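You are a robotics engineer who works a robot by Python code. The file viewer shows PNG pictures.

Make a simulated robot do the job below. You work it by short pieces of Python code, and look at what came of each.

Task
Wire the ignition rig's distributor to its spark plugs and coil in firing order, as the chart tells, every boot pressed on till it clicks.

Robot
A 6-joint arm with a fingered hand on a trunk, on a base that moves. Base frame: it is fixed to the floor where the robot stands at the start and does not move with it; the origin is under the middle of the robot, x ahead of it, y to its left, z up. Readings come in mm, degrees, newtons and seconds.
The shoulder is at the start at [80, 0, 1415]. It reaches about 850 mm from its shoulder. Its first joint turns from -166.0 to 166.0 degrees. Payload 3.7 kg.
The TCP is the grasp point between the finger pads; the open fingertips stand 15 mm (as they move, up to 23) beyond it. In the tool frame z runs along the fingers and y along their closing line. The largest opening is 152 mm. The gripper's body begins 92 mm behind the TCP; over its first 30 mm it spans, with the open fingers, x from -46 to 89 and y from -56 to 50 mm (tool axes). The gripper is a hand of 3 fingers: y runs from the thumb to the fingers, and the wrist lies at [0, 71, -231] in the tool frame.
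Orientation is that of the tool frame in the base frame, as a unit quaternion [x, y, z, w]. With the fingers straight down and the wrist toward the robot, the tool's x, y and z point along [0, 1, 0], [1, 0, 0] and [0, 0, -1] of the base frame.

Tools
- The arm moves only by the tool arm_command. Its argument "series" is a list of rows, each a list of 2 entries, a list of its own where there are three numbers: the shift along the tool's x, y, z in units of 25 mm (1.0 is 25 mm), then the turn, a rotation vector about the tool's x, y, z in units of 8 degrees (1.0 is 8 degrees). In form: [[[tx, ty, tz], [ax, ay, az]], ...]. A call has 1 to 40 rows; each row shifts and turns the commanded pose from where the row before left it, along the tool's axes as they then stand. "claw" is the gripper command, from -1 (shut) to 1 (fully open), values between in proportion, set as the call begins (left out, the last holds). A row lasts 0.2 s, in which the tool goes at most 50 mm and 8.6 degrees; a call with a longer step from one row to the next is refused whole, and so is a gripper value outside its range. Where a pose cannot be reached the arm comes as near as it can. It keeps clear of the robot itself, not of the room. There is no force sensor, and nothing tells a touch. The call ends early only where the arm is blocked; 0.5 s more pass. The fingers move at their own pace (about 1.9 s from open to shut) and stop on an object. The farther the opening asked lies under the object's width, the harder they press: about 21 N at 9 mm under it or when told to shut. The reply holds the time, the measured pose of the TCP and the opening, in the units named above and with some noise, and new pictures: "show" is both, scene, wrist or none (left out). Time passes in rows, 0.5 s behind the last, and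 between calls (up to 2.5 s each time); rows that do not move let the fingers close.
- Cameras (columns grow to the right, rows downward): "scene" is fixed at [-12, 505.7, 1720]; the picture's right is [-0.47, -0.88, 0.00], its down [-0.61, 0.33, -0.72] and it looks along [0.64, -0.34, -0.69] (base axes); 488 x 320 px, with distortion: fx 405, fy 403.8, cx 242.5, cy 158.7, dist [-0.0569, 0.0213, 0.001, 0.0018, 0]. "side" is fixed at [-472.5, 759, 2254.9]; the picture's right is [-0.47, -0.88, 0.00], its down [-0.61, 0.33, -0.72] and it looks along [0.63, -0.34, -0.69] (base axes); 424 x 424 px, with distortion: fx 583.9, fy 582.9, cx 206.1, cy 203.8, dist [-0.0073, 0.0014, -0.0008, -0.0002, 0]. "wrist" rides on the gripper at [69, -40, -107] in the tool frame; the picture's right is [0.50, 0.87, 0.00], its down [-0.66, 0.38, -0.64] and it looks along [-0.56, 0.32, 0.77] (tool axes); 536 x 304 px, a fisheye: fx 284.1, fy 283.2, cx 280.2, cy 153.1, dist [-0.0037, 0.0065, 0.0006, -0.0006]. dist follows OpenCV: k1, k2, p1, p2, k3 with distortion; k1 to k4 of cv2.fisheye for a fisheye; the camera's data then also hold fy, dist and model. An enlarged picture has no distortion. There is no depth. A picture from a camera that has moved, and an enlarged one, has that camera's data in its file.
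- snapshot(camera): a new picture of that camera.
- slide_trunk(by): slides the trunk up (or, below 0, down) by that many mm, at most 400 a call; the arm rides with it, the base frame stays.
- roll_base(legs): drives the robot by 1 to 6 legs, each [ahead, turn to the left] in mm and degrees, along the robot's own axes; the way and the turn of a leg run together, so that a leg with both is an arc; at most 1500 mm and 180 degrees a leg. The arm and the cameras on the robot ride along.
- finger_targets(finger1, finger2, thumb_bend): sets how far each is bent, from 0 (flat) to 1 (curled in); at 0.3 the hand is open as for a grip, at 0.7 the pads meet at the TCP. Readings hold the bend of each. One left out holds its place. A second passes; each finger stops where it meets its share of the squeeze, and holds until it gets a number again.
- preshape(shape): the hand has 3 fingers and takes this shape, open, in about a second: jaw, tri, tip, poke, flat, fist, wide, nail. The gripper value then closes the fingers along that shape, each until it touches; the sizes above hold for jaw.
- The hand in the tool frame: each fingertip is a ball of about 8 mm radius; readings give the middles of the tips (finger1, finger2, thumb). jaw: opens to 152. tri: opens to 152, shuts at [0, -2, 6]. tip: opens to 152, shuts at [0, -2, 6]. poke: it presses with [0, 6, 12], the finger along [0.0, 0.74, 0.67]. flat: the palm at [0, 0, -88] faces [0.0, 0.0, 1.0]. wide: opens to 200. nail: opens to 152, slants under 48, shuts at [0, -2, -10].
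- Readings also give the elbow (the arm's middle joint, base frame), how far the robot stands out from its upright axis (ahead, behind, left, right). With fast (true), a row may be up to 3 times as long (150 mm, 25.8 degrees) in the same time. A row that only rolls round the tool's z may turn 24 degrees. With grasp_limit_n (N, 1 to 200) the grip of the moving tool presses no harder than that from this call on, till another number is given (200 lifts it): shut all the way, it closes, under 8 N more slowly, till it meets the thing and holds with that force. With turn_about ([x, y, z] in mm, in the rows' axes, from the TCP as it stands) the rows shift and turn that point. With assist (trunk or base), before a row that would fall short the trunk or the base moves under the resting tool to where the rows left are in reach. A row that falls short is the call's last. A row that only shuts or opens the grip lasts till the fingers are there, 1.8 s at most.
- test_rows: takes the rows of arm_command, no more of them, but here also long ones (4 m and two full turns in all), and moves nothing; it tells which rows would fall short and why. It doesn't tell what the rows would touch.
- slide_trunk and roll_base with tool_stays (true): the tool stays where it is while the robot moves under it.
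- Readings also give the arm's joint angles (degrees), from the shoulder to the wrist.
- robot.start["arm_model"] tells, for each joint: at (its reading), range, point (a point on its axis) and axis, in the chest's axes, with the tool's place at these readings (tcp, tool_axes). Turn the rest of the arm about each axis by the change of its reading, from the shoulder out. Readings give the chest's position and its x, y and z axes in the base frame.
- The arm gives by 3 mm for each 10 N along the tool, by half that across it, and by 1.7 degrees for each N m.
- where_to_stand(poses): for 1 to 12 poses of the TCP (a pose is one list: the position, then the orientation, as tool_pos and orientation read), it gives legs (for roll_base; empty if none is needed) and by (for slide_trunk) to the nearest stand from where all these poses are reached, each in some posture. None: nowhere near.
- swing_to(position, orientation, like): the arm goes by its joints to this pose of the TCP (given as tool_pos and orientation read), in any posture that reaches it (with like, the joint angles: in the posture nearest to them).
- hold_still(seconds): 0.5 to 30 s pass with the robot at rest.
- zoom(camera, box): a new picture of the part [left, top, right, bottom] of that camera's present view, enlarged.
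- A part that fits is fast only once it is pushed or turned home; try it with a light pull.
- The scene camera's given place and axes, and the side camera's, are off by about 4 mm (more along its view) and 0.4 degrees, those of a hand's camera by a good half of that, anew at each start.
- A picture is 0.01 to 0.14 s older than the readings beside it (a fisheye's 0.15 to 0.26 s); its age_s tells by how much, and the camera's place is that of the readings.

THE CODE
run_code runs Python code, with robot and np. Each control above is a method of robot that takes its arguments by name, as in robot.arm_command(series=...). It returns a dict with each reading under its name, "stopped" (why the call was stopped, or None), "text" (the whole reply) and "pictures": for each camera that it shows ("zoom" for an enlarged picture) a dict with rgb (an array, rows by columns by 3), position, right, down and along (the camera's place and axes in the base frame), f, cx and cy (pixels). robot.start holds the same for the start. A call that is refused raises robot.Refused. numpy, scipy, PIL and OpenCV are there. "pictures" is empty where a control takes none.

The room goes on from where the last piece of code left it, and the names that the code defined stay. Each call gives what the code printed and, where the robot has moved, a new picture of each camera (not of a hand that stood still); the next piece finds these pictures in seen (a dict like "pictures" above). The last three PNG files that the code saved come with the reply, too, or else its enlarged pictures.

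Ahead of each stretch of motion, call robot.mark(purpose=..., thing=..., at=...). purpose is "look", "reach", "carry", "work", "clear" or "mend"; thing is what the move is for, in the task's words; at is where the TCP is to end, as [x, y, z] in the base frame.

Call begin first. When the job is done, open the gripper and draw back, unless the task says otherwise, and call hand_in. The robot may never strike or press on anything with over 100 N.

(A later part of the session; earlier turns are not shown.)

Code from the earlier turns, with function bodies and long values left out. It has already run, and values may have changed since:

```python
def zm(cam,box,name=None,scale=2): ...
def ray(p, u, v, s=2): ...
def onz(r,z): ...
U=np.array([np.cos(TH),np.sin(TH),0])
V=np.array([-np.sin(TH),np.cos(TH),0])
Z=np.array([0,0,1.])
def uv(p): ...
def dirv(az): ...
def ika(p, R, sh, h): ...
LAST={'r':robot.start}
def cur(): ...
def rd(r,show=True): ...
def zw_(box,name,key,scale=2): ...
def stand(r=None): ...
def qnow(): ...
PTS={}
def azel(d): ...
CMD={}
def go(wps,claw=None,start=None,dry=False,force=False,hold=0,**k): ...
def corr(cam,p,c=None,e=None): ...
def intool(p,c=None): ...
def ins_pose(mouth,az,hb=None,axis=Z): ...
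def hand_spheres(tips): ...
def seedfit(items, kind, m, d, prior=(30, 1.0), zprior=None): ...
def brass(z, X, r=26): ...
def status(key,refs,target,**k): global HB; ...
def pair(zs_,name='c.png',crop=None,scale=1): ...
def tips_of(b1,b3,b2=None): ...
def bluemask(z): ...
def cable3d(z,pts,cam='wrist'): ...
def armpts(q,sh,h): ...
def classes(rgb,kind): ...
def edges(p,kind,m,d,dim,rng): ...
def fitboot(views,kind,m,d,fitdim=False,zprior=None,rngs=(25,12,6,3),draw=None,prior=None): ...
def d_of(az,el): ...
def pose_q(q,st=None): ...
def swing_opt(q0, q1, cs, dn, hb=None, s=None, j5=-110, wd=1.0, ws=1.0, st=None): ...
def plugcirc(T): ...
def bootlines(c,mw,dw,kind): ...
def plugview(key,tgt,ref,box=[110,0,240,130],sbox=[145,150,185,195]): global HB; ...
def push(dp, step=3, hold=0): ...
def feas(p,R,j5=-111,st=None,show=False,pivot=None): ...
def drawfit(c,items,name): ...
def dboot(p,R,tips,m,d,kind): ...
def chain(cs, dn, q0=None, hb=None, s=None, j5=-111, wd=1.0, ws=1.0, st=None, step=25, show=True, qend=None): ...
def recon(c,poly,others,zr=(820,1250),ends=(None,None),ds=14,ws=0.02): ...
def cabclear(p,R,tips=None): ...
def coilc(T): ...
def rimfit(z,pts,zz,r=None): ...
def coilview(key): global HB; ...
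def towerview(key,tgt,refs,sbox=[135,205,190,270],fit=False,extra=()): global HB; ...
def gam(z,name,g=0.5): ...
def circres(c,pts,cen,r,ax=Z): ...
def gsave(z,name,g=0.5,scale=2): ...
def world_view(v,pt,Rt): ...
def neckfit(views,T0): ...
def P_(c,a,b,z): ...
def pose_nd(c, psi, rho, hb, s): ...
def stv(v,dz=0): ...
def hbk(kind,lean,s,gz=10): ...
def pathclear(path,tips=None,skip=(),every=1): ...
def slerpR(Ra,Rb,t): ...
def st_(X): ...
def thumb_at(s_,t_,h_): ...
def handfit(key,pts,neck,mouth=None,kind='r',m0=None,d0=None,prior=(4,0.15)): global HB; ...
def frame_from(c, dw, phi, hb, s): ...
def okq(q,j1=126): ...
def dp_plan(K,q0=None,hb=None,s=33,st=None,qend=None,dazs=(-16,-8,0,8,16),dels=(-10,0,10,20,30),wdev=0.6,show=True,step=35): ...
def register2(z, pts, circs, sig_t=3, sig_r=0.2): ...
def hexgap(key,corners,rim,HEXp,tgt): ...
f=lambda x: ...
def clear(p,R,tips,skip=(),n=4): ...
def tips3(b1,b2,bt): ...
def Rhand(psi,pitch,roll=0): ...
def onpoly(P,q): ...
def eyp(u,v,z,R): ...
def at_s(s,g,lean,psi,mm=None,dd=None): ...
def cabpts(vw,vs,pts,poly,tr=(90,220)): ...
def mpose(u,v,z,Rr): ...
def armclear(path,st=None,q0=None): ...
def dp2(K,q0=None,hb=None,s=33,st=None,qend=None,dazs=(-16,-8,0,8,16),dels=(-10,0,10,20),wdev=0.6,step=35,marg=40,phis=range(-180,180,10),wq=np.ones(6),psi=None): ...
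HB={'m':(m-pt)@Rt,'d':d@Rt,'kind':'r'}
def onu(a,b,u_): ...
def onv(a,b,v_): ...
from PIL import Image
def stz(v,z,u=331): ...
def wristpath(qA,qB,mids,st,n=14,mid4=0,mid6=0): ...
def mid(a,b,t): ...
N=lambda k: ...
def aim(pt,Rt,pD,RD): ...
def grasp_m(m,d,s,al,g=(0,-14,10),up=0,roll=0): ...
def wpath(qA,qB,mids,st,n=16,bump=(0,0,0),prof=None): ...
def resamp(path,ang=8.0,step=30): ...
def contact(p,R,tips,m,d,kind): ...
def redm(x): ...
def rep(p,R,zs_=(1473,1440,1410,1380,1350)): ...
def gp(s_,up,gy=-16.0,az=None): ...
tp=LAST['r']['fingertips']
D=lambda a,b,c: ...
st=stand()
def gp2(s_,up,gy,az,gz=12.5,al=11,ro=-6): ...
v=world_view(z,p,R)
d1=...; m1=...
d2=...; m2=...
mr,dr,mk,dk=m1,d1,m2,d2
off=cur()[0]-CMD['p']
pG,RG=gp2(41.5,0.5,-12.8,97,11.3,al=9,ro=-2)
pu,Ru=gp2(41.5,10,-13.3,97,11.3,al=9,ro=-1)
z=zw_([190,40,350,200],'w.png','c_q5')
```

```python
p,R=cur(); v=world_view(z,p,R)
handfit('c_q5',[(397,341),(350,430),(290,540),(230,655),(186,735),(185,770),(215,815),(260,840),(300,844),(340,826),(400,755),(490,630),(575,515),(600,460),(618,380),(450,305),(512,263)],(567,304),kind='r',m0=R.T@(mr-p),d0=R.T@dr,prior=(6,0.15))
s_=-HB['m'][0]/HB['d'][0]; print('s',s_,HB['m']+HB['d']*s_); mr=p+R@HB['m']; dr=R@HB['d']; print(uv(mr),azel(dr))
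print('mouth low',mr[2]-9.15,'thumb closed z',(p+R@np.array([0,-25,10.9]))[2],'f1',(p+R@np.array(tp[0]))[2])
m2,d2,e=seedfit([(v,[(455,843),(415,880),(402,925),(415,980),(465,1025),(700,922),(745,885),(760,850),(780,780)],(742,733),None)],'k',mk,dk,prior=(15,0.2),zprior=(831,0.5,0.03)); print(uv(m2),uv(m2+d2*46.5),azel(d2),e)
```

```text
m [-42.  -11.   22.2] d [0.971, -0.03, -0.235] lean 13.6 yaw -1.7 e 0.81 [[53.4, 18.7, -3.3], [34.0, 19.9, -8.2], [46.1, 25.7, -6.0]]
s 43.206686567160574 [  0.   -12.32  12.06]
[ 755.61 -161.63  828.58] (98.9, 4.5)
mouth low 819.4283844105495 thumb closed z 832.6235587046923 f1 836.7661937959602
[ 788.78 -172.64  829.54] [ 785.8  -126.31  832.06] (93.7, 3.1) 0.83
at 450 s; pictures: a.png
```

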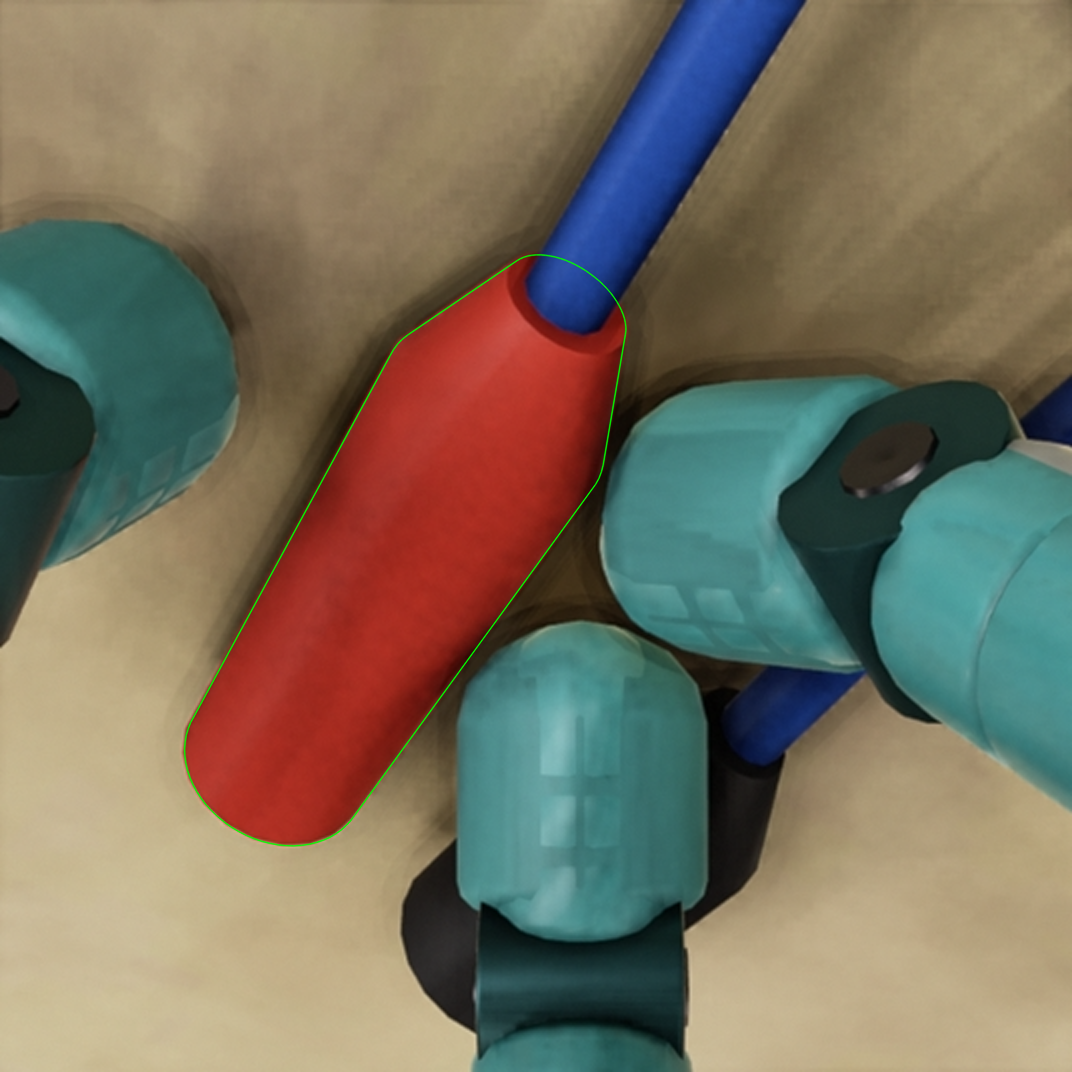

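```python
push(-dirv(98.9)*5-Z*2.0+U*0.3,step=4)
z=zw_([190,40,350,200],'w.png','c_q6'); p,R=cur()
print('thumb closed z',(p+R@np.array([0,-25,10.9]))[2]); mt=R.T@(mr-p); dt=R.T@dr; s_=-mt[0]/dt[0]; print(s_,mt+dt*s_)
drawfit(intool(z),[('r',mt,dt)],'w.png')
```

```text
rows 2 nan 0 min [  85.   40.   29.   -8. -109.    2.] max [  86.   41.   31.   -8. -107.    3.] end [  86.   41.   29.   -8. -107.    2.] maxstep 1.0
t 450.3 stop None pos [756.4, 142.3, 841.3] uv [ 760.31 -119.68  841.3 ] q [85.7, 38.6, 0.0, 33.7, -8.3, -110.3, 2.0] bend [0.68, 0.68, 0.54] tips [[9.7, 5.8, 6.3], [-10.4, 6.1, 6.1], [0.7, -37.4, 5.7]] w 30.0 chest [391.1, -78.4, 1430.4] base [390.9, -80.9, 111.0]
   err uv [-0.33, 1.0, 2.59] rot(tool) [-0.0, -0.14, 0.12]
thumb closed z 829.6640412173755
39.743534763285446 [  0.   -11.38   9.35]
at 450 s; pictures: scene, wrist, side, w.png
```

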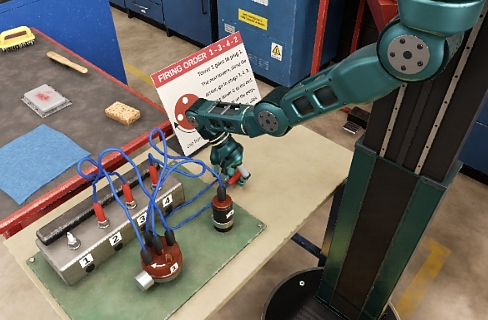

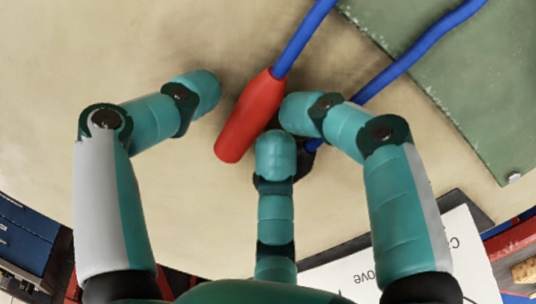

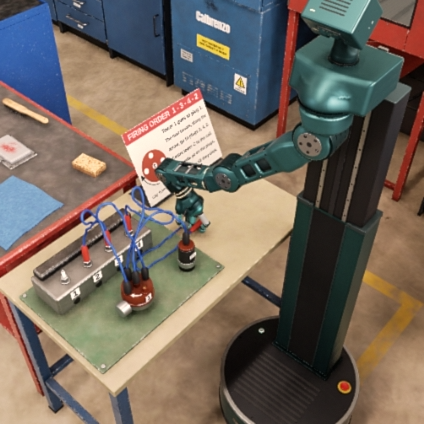

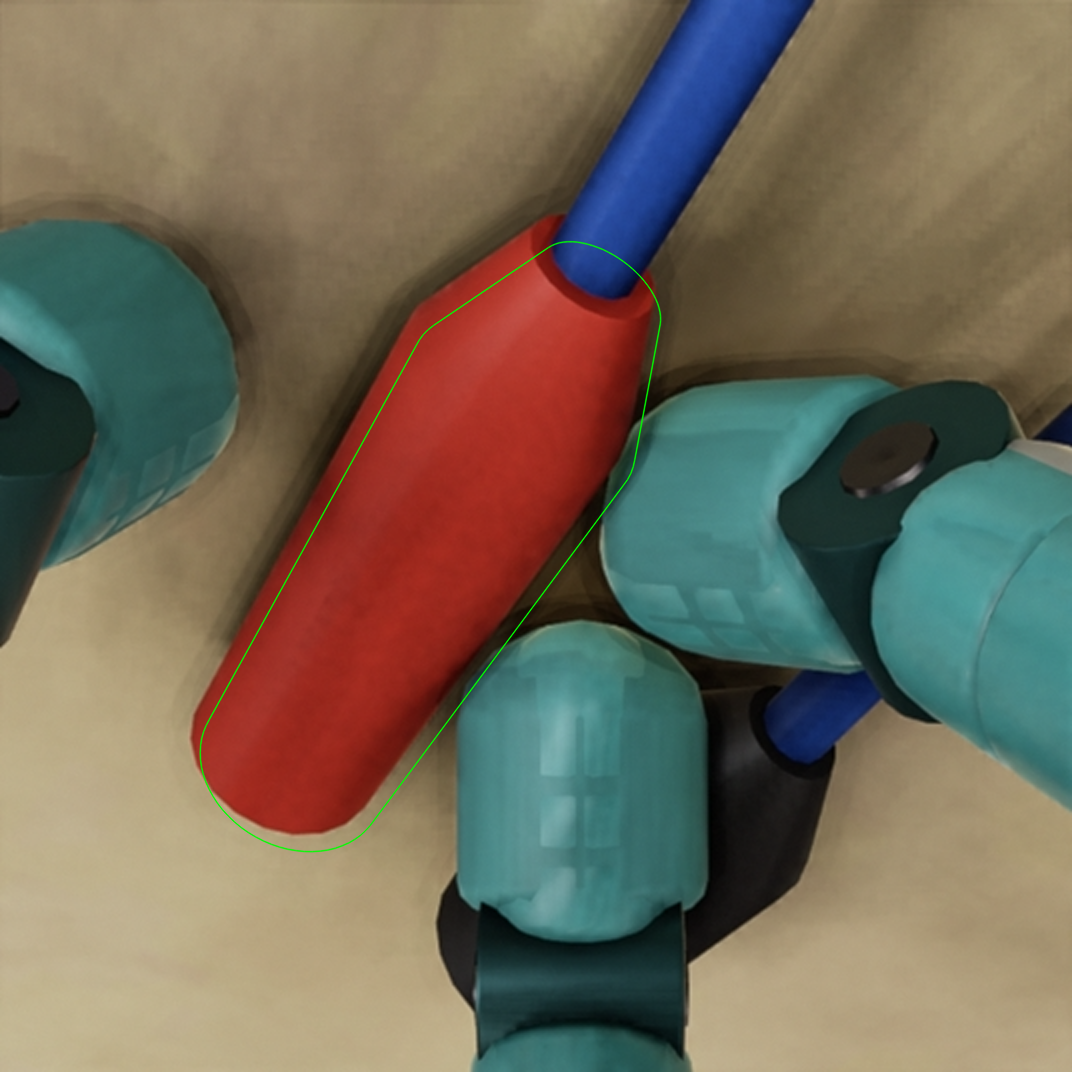

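```python
handfit('c_q6',[(417,310),(370,400),(305,515),(240,635),(194,722),(193,757),(225,803),(270,829),(310,833),(350,816),(410,742),(500,622),(595,493),(632,425),(647,345),(475,268),(535,222)],(592,266),kind='r',m0=mt,d0=dt,prior=(6,0.15))
s_=-HB['m'][0]/HB['d'][0]; print('s',s_,HB['m']+HB['d']*s_); mr=p+R@HB['m']; dr=R@HB['d']; print(uv(mr),azel(dr))
hT=(p+R@np.array([0,-25,10.9]))[2]-(mr[2]-9.15); print('thumb centre over table when closed',hT)
if 10<hT<12.5:
    rd(robot.finger_targets(thumb_bend=0.76)); print('hand moved',uv(cur()[0]-p).round(1))
    z=zw_([190,40,350,200],'w.png','c_q7')
```

```text
m [-37.8 -11.4  19.6] d [0.974, -0.025, -0.225] lean 13.0 yaw -1.5 e 0.79 [[48.8, 18.6, -2.3], [29.3, 19.5, -7.0], [41.3, 25.4, -4.9]]
s 38.78484588008833 [  0.   -12.38  10.89]
[ 754.3  -161.11  827.54] (98.5, 3.8)
thumb centre over table when closed 11.270183414340636
t 451.7 stop None pos [757.2, 140.6, 841.2] uv [ 760.49 -121.55  841.2 ] q [85.6, 38.8, 0.0, 33.3, -8.2, -110.2, 2.1] bend [0.67, 0.68, 0.67] tips [[10.9, 7.0, 6.3], [-11.2, 6.0, 6.2], [0.3, -21.6, 10.0]] w 15.6 chest [391.2, -78.4, 1429.2] base [390.9, -80.9, 111.0]
hand moved [ 0.2 -1.9 -0.1]
at 452 s; pictures: scene, wrist, side, a.png, w.png
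```

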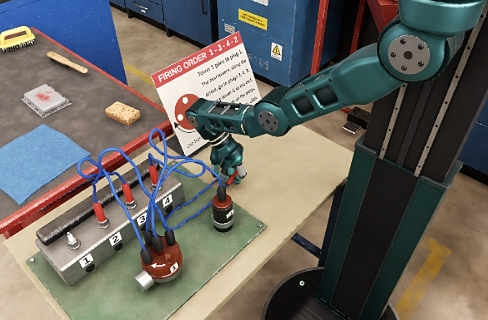

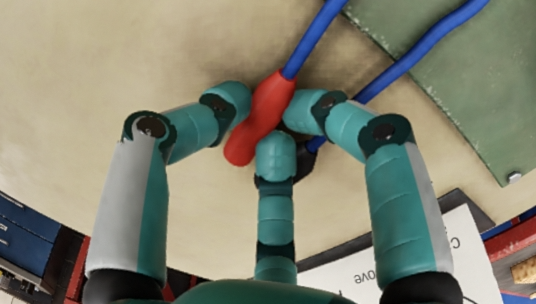

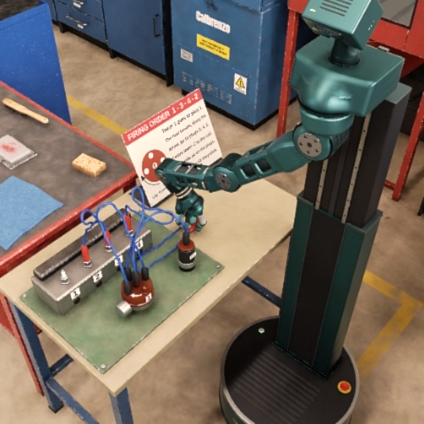

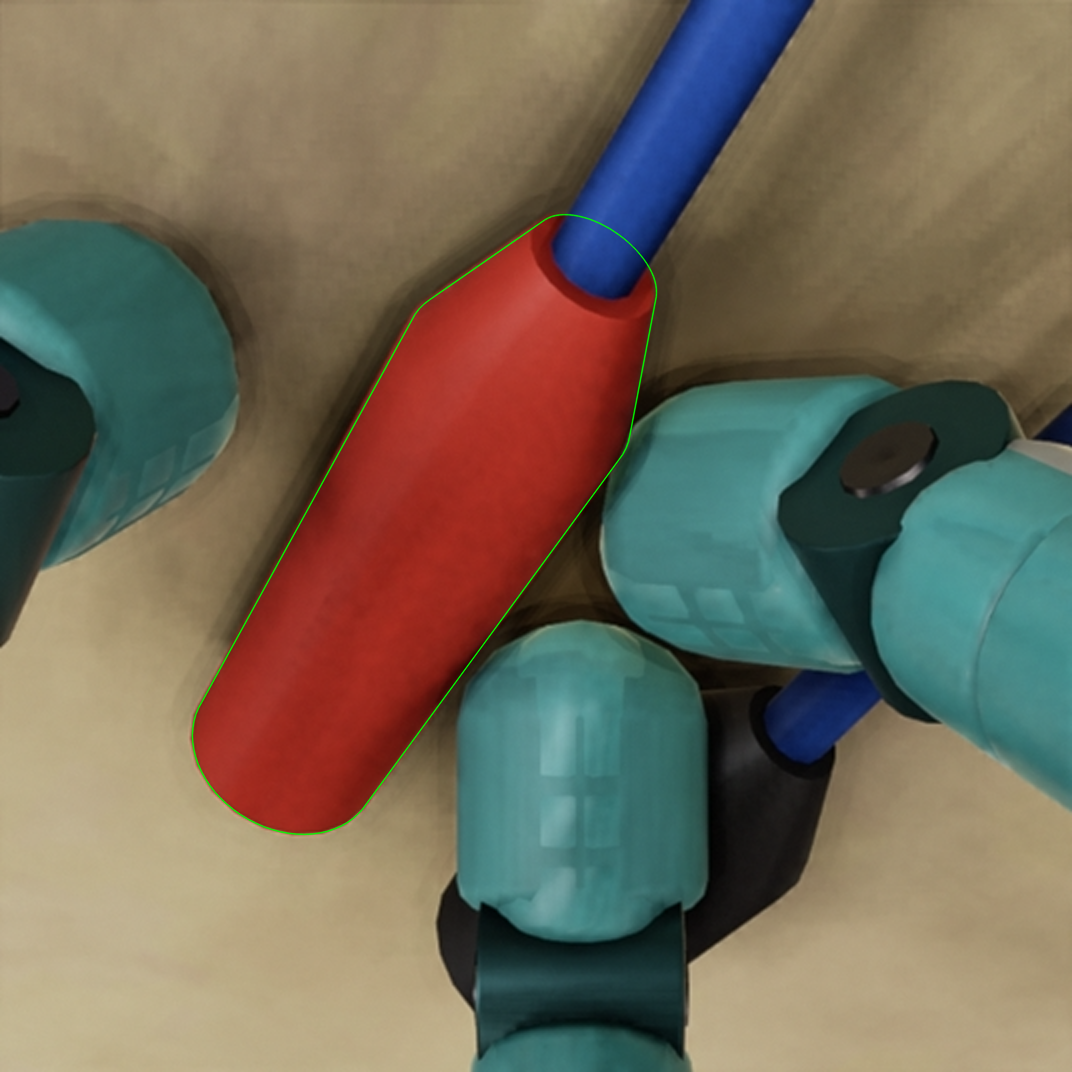

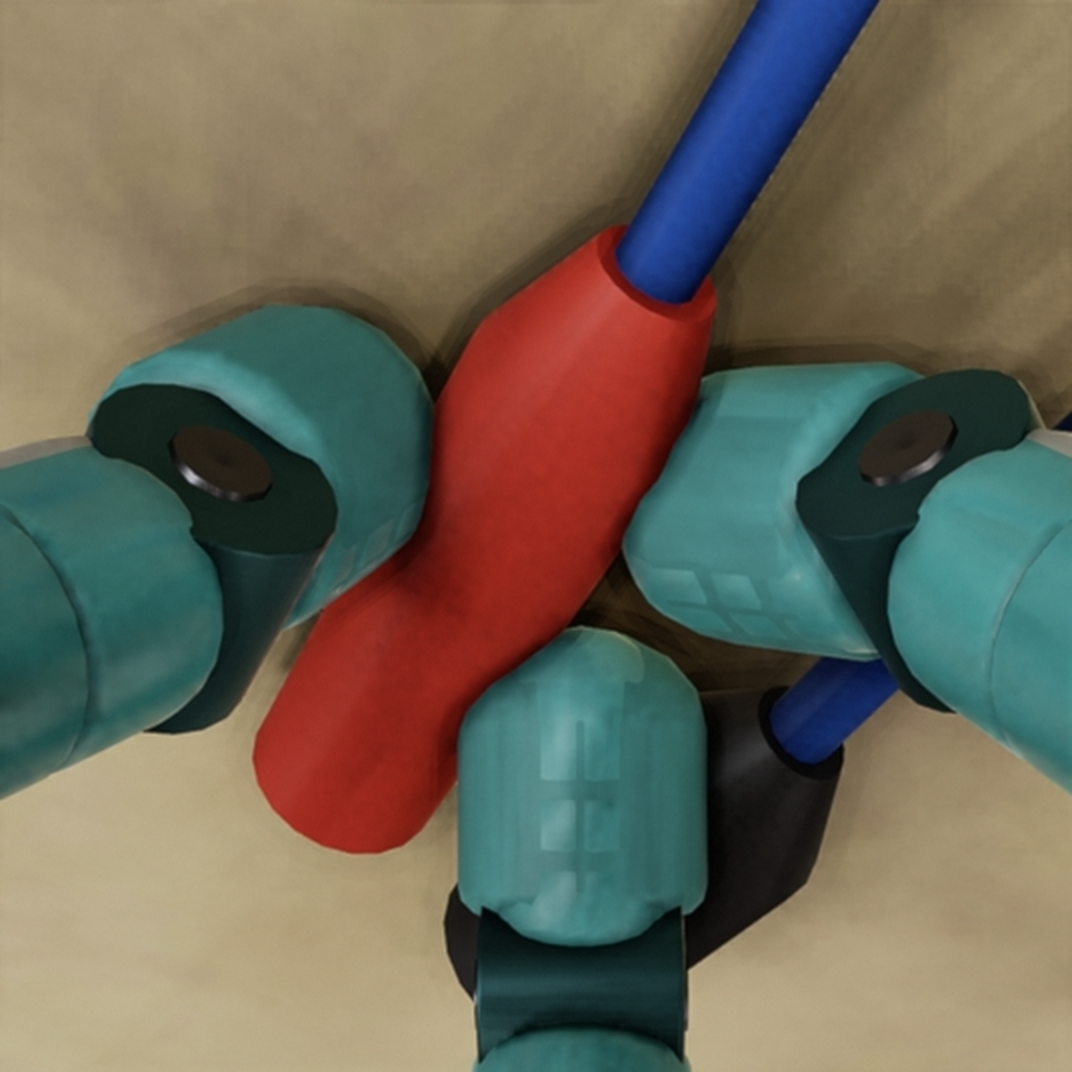

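```python
handfit('c_q7',[(480,325),(445,385),(325,610),(285,685),(255,745),(256,778),(285,825),(330,850),(370,853),(410,836),(450,787),(575,615),(612,563),(690,420),(707,350),(540,280),(603,230)],(657,273),kind='r',prior=(6,0.15))
s_=-HB['m'][0]/HB['d'][0]; print('s',s_,HB['m']+HB['d']*s_); p,R=cur(); print(uv(p+R@HB['m']),azel(R@HB['d']))
zs=zm('scene',[130,130,270,270],'s.png'); c0=corr('scene',zs)
```

```text
m [-37.5  -5.4  19.5] d [0.981, -0.049, -0.188] lean 10.8 yaw -2.8 e 0.74 [[49.4, 15.3, -3.8], [27.8, 15.1, -8.1], [39.7, 14.5, -2.2]]
s 38.273321387526025 [ 0.   -7.23 12.29]
[ 760.44 -162.01  827.74] (99.7, 1.6)
at 452 s; pictures: a.png, s.png
```

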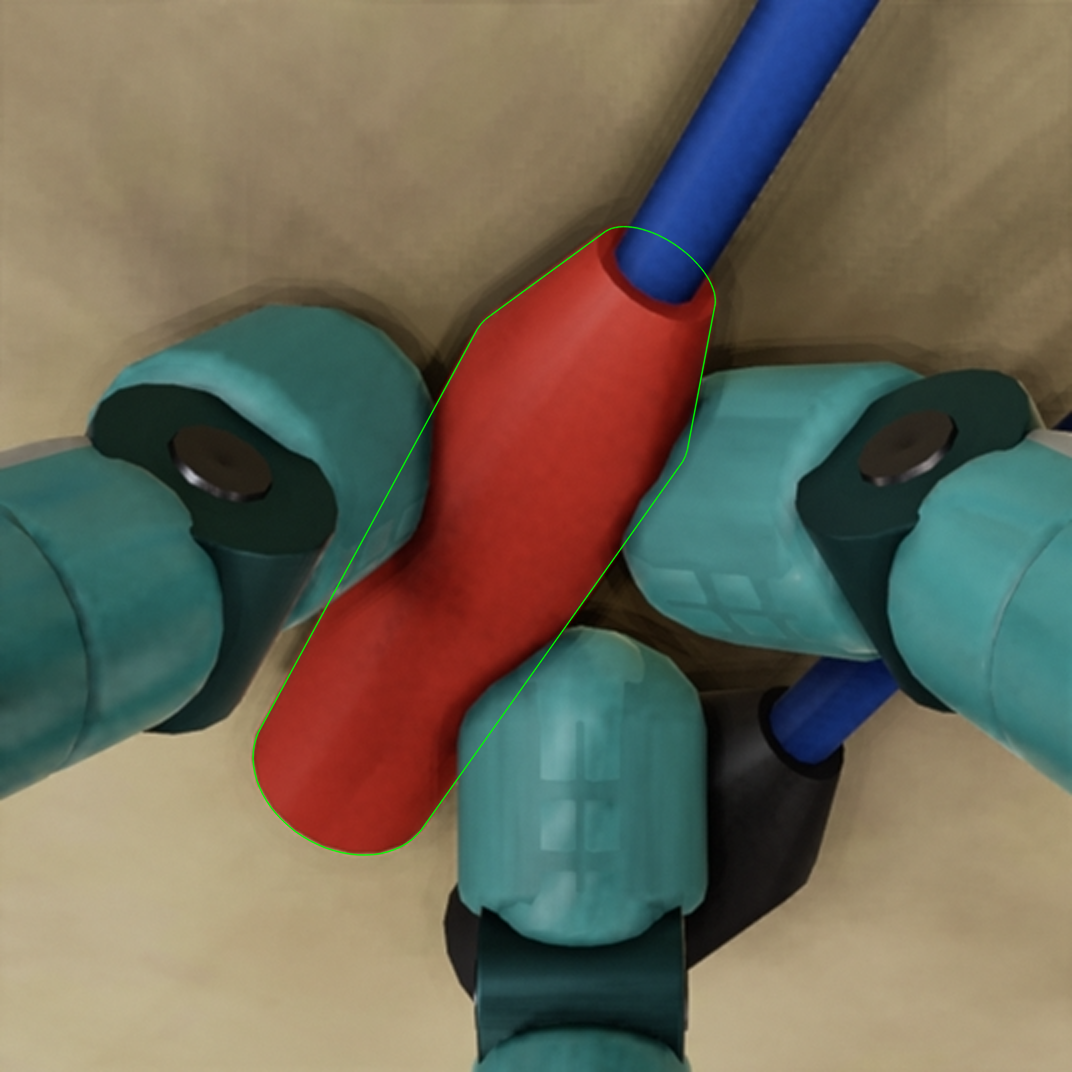

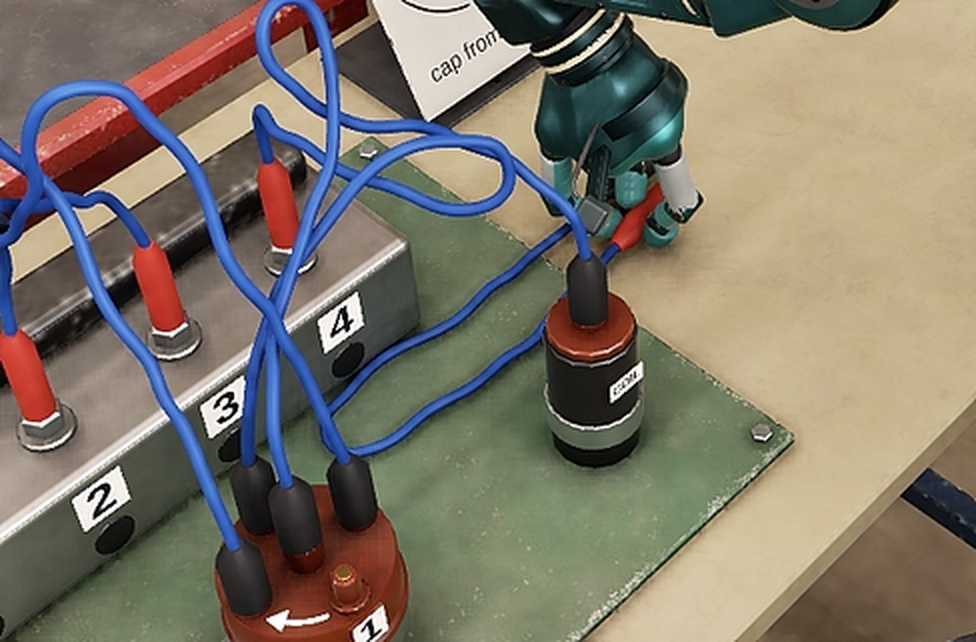

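```python
st=stand(); print(uv(p+R@(HB['m']+HB['d']*38)))
stL=stz(246,1430)
for psi in (-66,-60,-54):
    print(psi,[[q.round().astype(int).tolist() for q in ika(*ins_pose(PTS['P1']+Z*dz,psi),*stL) if q[4]<0] for dz in (-39,-31,12)],clear(*ins_pose(PTS['P1']-Z*31,psi),LAST['r']['fingertips'],skip=('P1',),n=2))
KL=[((752,-165,845),98,-6),((745,-235,885),97,-17),((735,-295,965),95,-34),((725,-310,1070),92,-52),((720,-280,1180),90,-68),((715,-225,1290),90,-80),((690,-160,1390),90,-87),((590,-60,1455),90,-89)]
WL,QL=dp2(KL,s=38,st=st,qend=np.array([20,13,131,-141,-103,-55.]),dazs=(-12,-6,0,6,12),dels=(-10,-5,0,5,10),phis=range(-180,180,5),marg=25)
```

```text
[ 754.03 -124.57  828.81]
-66 [[], [], [[51, 29, 47, -89, -66, -158]]] {'P1hex': 14.8, 'block': 16.1}
-60 [[[51, 29, 33, -98, -61, -143]], [[51, 27, 39, -96, -60, -147]], [[51, 22, 58, -88, -60, -163]]] {'P1hex': 14.8, 'block': 17.7}
-54 [[[52, 21, 48, -98, -54, -149]], [[52, 20, 51, -96, -53, -153]], [[52, 17, 67, -87, -53, -168]]] {'P1hex': 14.8, 'block': 18.8}
[  82.   17.   73.  -22. -110.    9.] [ 752. -165.  845.] (98.0, -16.0) z (-44.3, -56.7) y (11.0, 20.5) wrist [ 728.  -58. 1075.]
[  86.   10.   85.  -35. -109.    3.] [ 745. -235.  885.] (97.0, -27.0) z (-47.0, -45.1) y (16.6, 23.9) wrist [ 696.  -89. 1088.]
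[  89.    5.  101.  -49. -109.   -6.] [ 735. -295.  965.] (95.0, -39.0) z (-49.2, -32.9) y (23.1, 25.2) wrist [ 667. -113. 1130.]
[  85.    4.  111.  -71. -110.  -19.] [ 725. -310. 1070.] (101.7, -57.0) z (-52.2, -19.1) y (32.1, 16.0) wrist [ 648.  -89. 1171.]
[  76.    4.  121.  -90. -108.  -29.] [ 720. -280. 1180.] (106.0, -73.0) z (-49.4, -4.6) y (39.8, 9.9) wrist [ 621.  -47. 1213.]
[  65.   15.  126. -109. -109.  -44.] [ 715. -225. 1290.] (90.0, -80.0) z (-50.8, 3.1) y (39.7, 9.2) wrist [ 621.   12. 1289.]
[  53.   25.  128. -127. -102.  -58.] [ 690. -160. 1390.] (50.0, -87.0) z (-50.6, 10.3) y (40.5, 5.7) wrist [ 597.   75. 1354.]
[  24.   36.  134. -147.  -99.  -67.] [ 590.  -60. 1455.] (50.0, -79.0) z (-42.1, 10.6) y (50.5, 13.8) wrist [ 461.  158. 1429.]
cost 8943
at 452 s; pictures: none, as the robot has not moved
```

```python
wps=[(CMD['p']+Z*6-V*8,slerpR(CMD['R'],WL[0][1],0.22),10),(WL[0][0]+Z*3,WL[0][1],16)]+[(w[0],w[1],28) for w in WL[1:4]]
path=go(wps,dry=True,start=(CMD['p'],CMD['R']))
if path:
    print(pathclear(path),armclear(path))
    robot.mark(purpose='carry',thing='red boot of lead 1 to plug 1',at=WL[-1][0].round().tolist())
    go(wps,start=(CMD['p'],CMD['R']))
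    z=zw_([190,40,350,200],'w.png','c_r1'); drawfit(intool(z),[('r',HB['m'],HB['d'])],'w.png')
```

```text
rows 14 nan 0 min [  82.    4.   30.  -71. -114.  -19.] max [  88.   40.  111.   -8. -108.    8.] end [  85.    4.  111.  -71. -110.  -19.] maxstep 17.0
[('table', (1.0, 0)), ('can', (22.0, 2)), ('board', (27.9, 0)), ('coil', (39.7, 2)), ('chart', (44.0, 2)), ('cab_b', (48, 4)), ('cab_e', (61, 4))] [('b', (55, 4)), ('coil', (63, 4)), ('e', (67, 4)), ('chart', (81, 0))]
rows 14 nan 0 min [  82.    4.   30.  -71. -114.  -19.] max [  88.   40.  111.   -8. -108.    8.] end [  85.    4.  111.  -71. -110.  -19.] maxstep 17.0
t 455.0 stop None pos [780.9, -36.7, 1078.6] uv [ 723.34 -296.53 1078.6 ] q [84.3, 3.8, 0.0, 112.0, -71.2, -110.8, -19.4] bend [0.67, 0.67, 0.67] tips [[11.3, 6.2, 5.9], [-12.7, 6.8, 7.4], [1.0, -21.3, 10.7]] w 15.3 chest [391.7, -78.2, 1429.2] base [390.9, -80.9, 111.0]
   err uv [-0.4, 0.46, 2.82] rot(tool) [0.08, -0.1, 0.03]
at 455 s; pictures: scene, wrist, side, w.png
```

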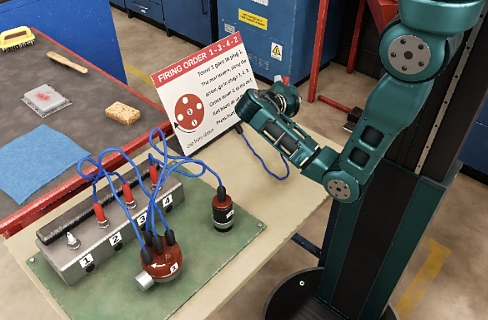

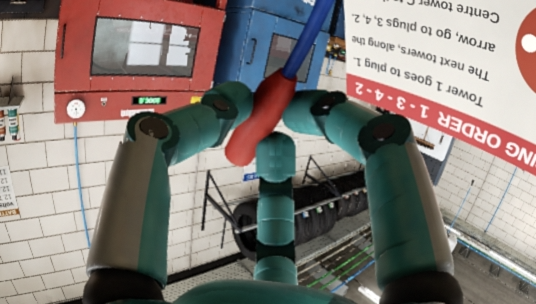

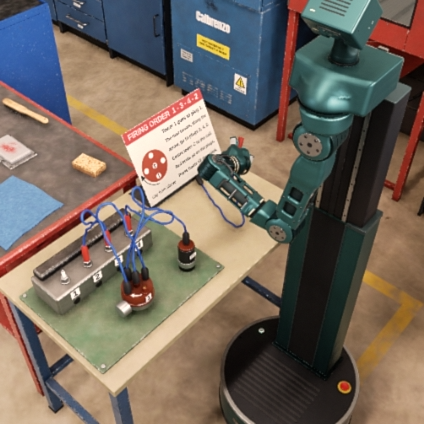

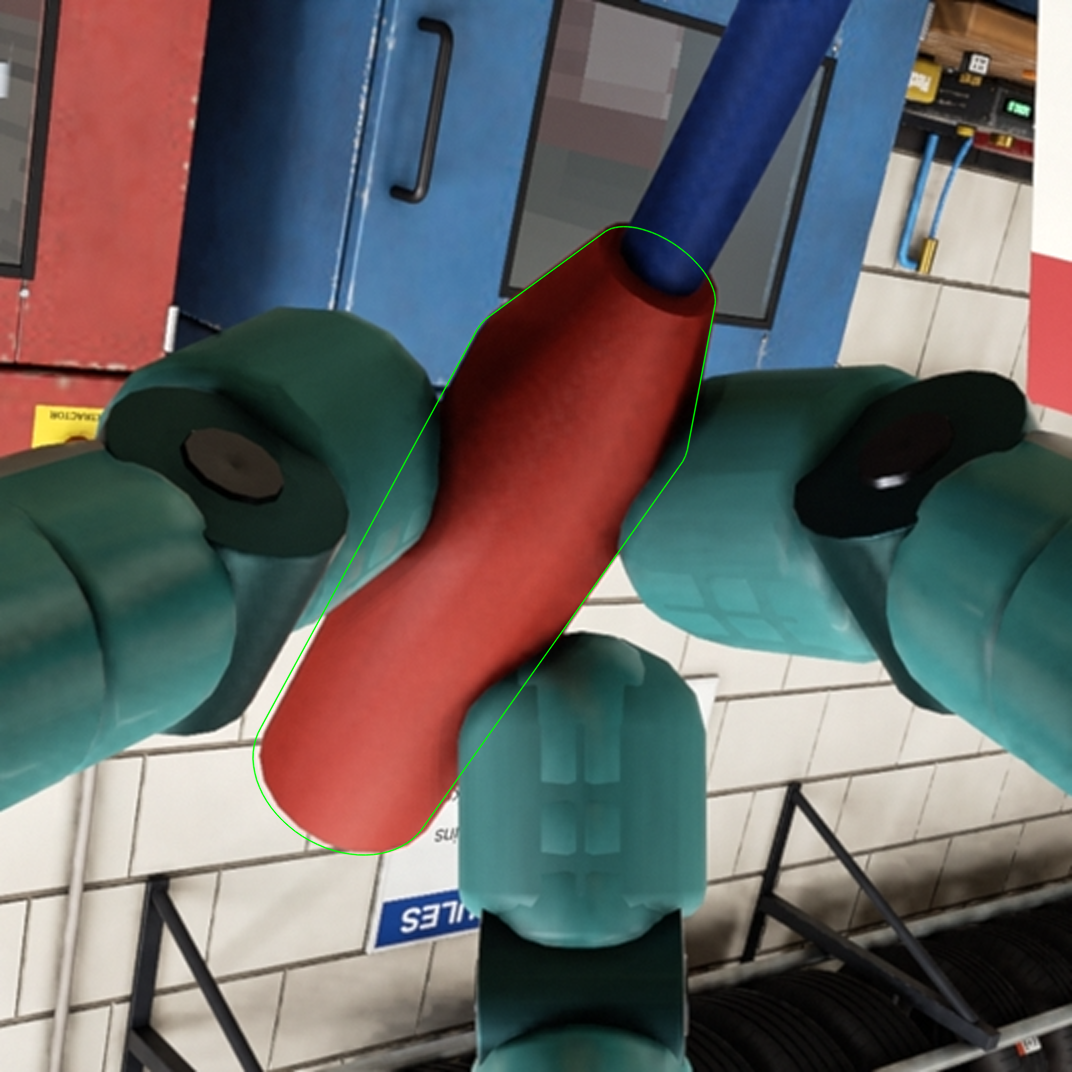

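```python
zs=zm('scene',[195,85,325,205],'s.png'); zd=zm('side',[170,135,280,245],'d.png')
```

```text
at 455 s; pictures: s.png, d.png
```

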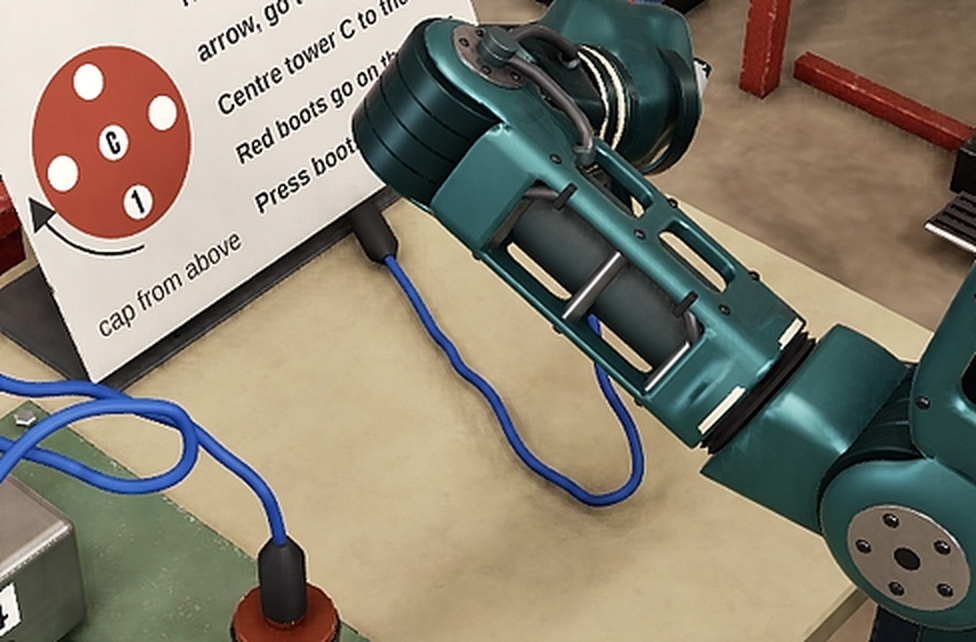

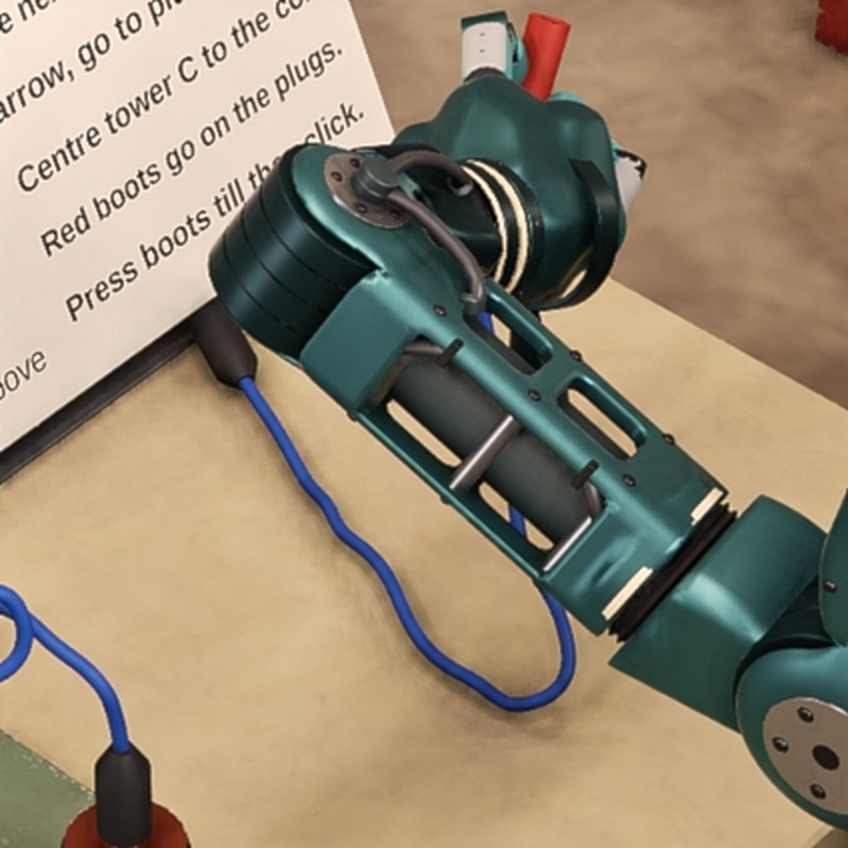

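```python
KL=[((680,-280,1170),95,-68),((645,-220,1280),95,-80),((615,-150,1385),95,-87),((570,-60,1455),95,-89)]
WL,QL=dp2(KL,s=38,st=stand(),qend=np.array([20,13,131,-141,-103,-55.]),dazs=(-12,-6,0,6,12),dels=(-10,-5,0,5,10),phis=range(-180,180,5),marg=25)
wps=[(w[0],w[1],28) for w in WL]
path=go(wps,dry=True,start=(CMD['p'],CMD['R']))
if path: print(pathclear(path),armclear(path))
```

```text
[  73.   -3.  127.  -92. -110.  -29.] [ 680. -280. 1170.] (111.0, -73.0) z (-49.3, -5.2) y (39.9, 8.6) wrist [ 581.  -47. 1203.]
[  57.    2.  135. -118. -111.  -46.] [ 645. -220. 1280.] (115.0, -85.0) z (-50.2, 6.0) y (40.2, 4.1) wrist [ 550.   16. 1260.]
[  42.   22.  139. -138. -105.  -64.] [ 615. -150. 1385.] (55.0, -82.0) z (-51.3, 8.7) y (40.3, 10.5) wrist [ 523.   87. 1362.]
[  21.   37.  136. -151.  -98.  -70.] [ 570.  -60. 1455.] (55.0, -79.0) z (-42.0, 9.7) y (50.4, 13.8) wrist [ 440.  158. 1432.]
cost 5617
rows 18 nan 0 min [  21.   -3.  111. -151. -112.  -70.] max [ 85.  37. 139. -71. -98. -19.] end [  21.   37.  136. -151.  -98.  -70.] maxstep 6.0
[('chart', (44.0, 2)), ('cab_e', (120, 0)), ('cab_b', (129, 0)), ('coil', (160.5, 0)), ('table', (196.1, 0)), ('can', (197.2, 0)), ('cab_a', (218, 8))] [('e', (126, 1)), ('b', (135, 0)), ('coil', (137, 0)), ('table', (213, 4))]
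at 455 s; pictures: scene, wrist, side
```

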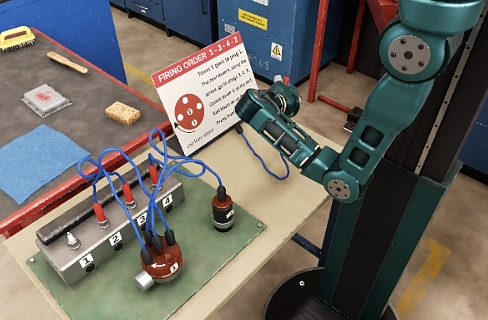

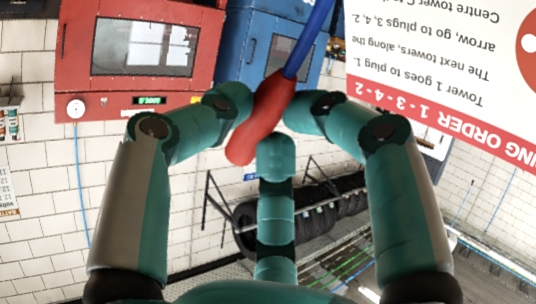

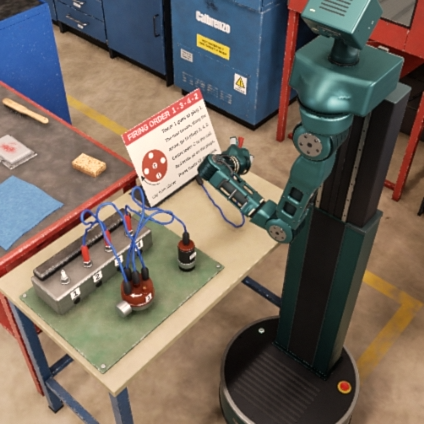

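```python
wps[-1]=(WL[-1][0],WL[-1][1],20)
go(wps,start=(CMD['p'],CMD['R']))
z=zw_([190,40,350,200],'w.png','c_r2'); drawfit(intool(z),[('r',HB['m'],HB['d'])],'w.png')
```

```text
rows 20 nan 0 min [  21.   -3.  111. -151. -112.  -70.] max [ 85.  37. 139. -71. -98. -19.] end [  21.   37.  136. -151.  -98.  -70.] maxstep 6.0
t 459.8 stop None pos [543.4, 146.0, 1457.4] uv [ 560.89  -44.74 1457.4 ] q [20.1, 37.4, 0.0, 135.9, -151.6, -97.2, -69.9] bend [0.67, 0.67, 0.67] tips [[11.3, 6.2, 5.9], [-12.7, 6.8, 7.4], [1.0, -21.3, 10.7]] w 14.7 chest [390.9, -77.2, 1429.7] base [390.9, -80.9, 111.0]
   err uv [-4.61, 1.7, 3.02] rot(tool) [-0.04, -0.11, 0.03]
at 460 s; pictures: scene, wrist, side, w.png
```

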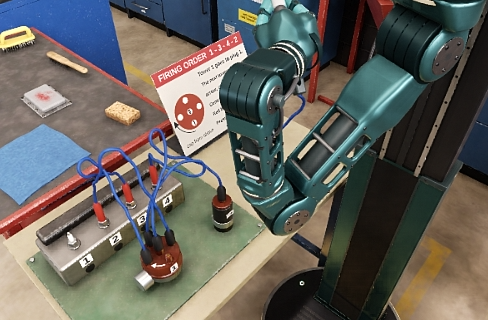

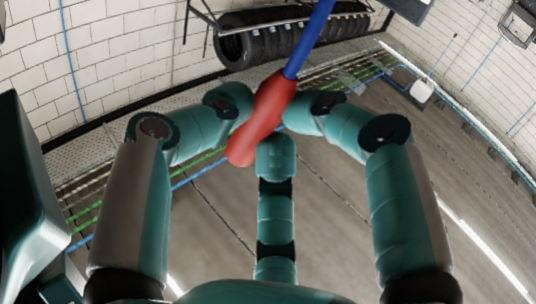

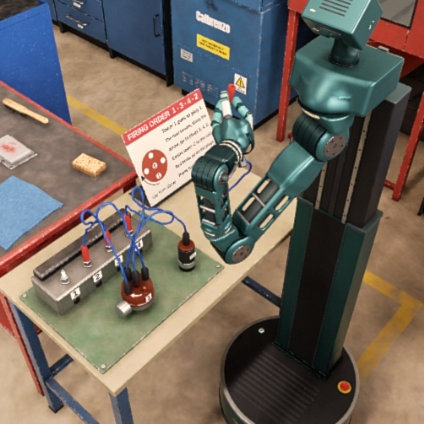

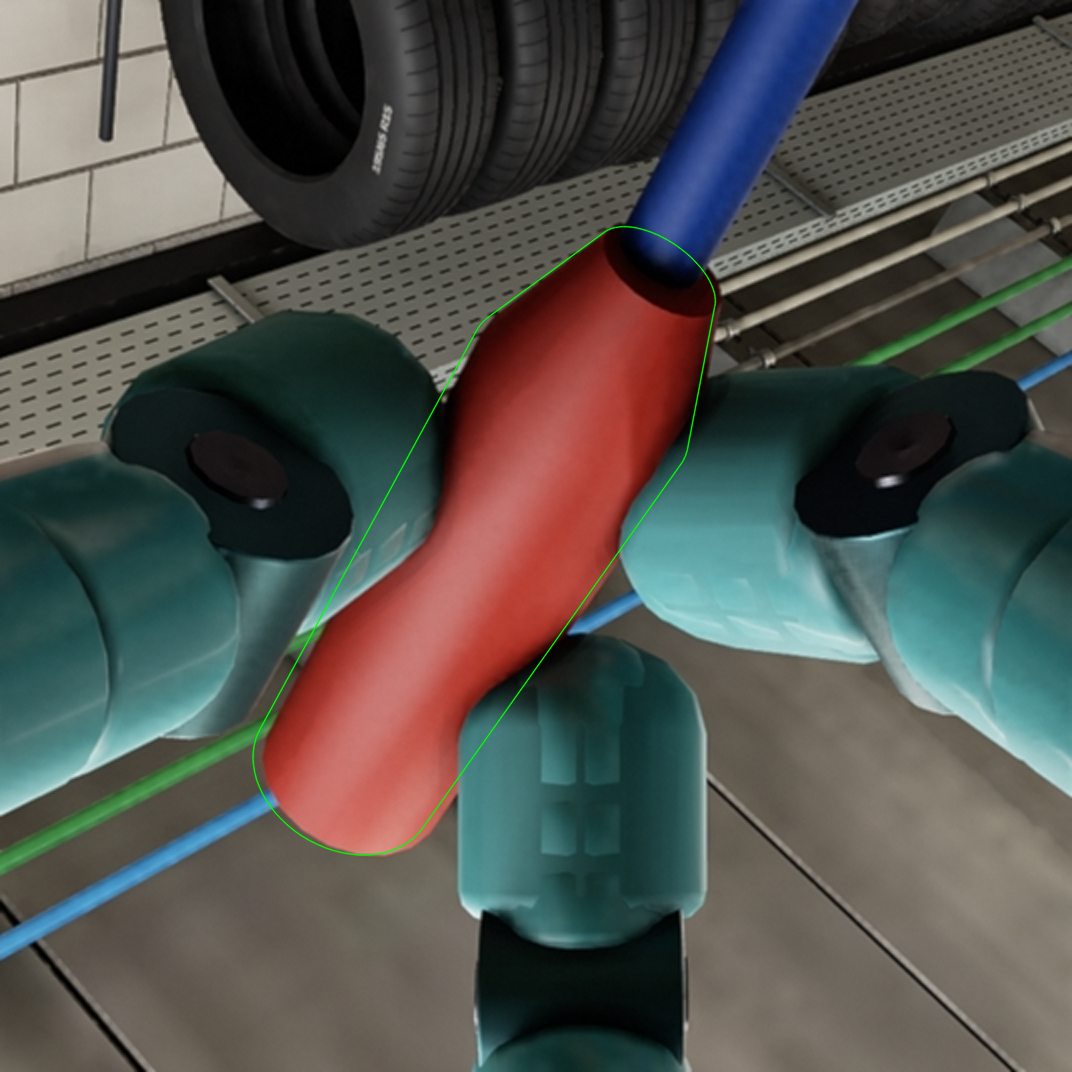

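```python
zs=zm('scene',[195,60,345,240],'s.png'); zd=zm('side',[170,110,300,280],'d.png')
r=robot.snapshot(camera='wrist'); Image.fromarray(r['pictures']['wrist']['rgb']).resize((1072,608),Image.LANCZOS).save('w.png')
```

```text
at 465 s; pictures: s.png, d.png, w.png
```

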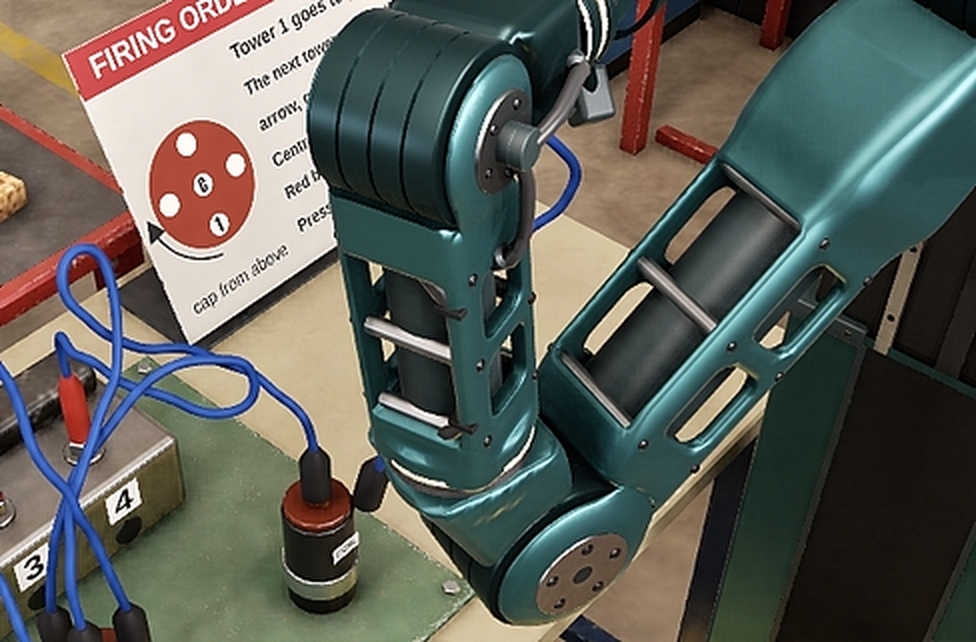

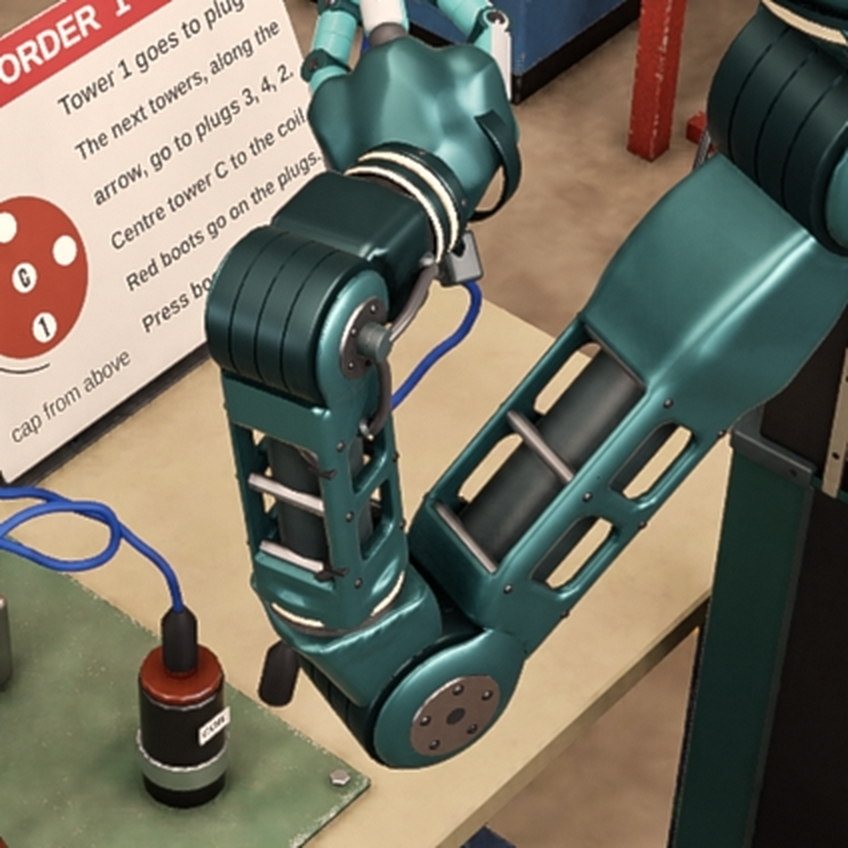

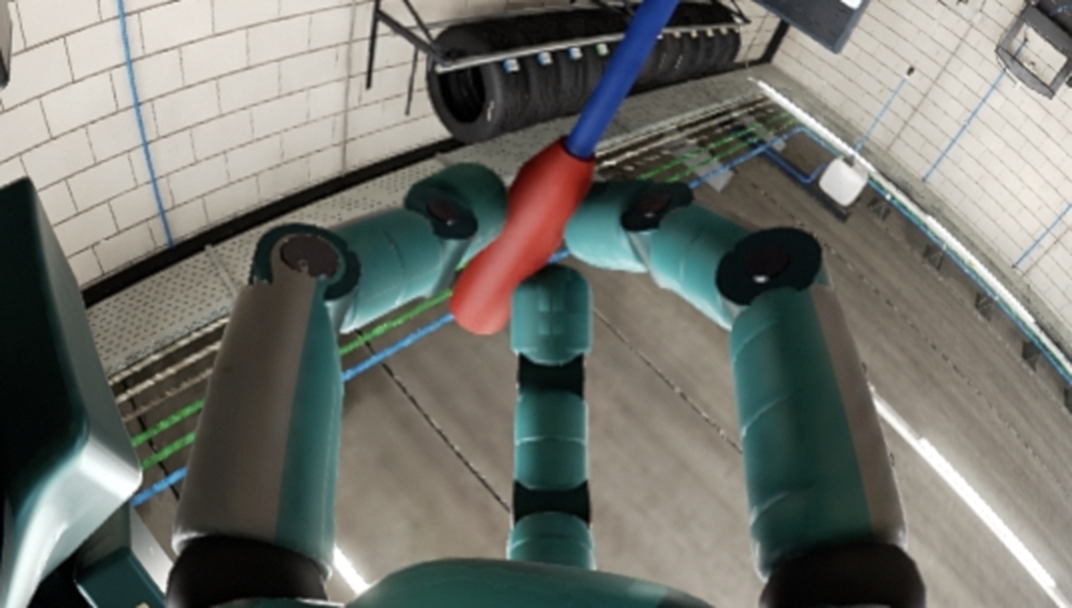

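```python
cs_,cd_=corr('scene',zs),corr('side',zd)
for zz in (900,930,960,990): print(zz,uv(onz(ray(cs_,368,487),zz)).round(),uv(onz(ray(cd_,279,673),zz)).round())
for zz in (1150,1200,1250): print('kink',zz,uv(onz(ray(cs_,578,175),zz)).round(),uv(onz(ray(cd_,475,300),zz)).round())
p,R=cur(); print('neck',uv(p+R@(HB['m']+HB['d']*64.6)))
```

```text
900 [654. -34. 900.] [626. -39. 900.]
930 [636. -15. 930.] [608. -19. 930.]
960 [618.   4. 960.] [590.   2. 960.]
990 [600.  23. 990.] [571.  22. 990.]
kink 1150 [ 586. -170. 1150.] [ 585. -164. 1150.]
kink 1200 [ 549. -113. 1200.] [ 550. -117. 1200.]
kink 1250 [ 512.  -56. 1250.] [ 515.  -70. 1250.]
neck [ 568.35  -54.17 1431.93]
at 465 s; pictures: none, as the robot has not moved
```

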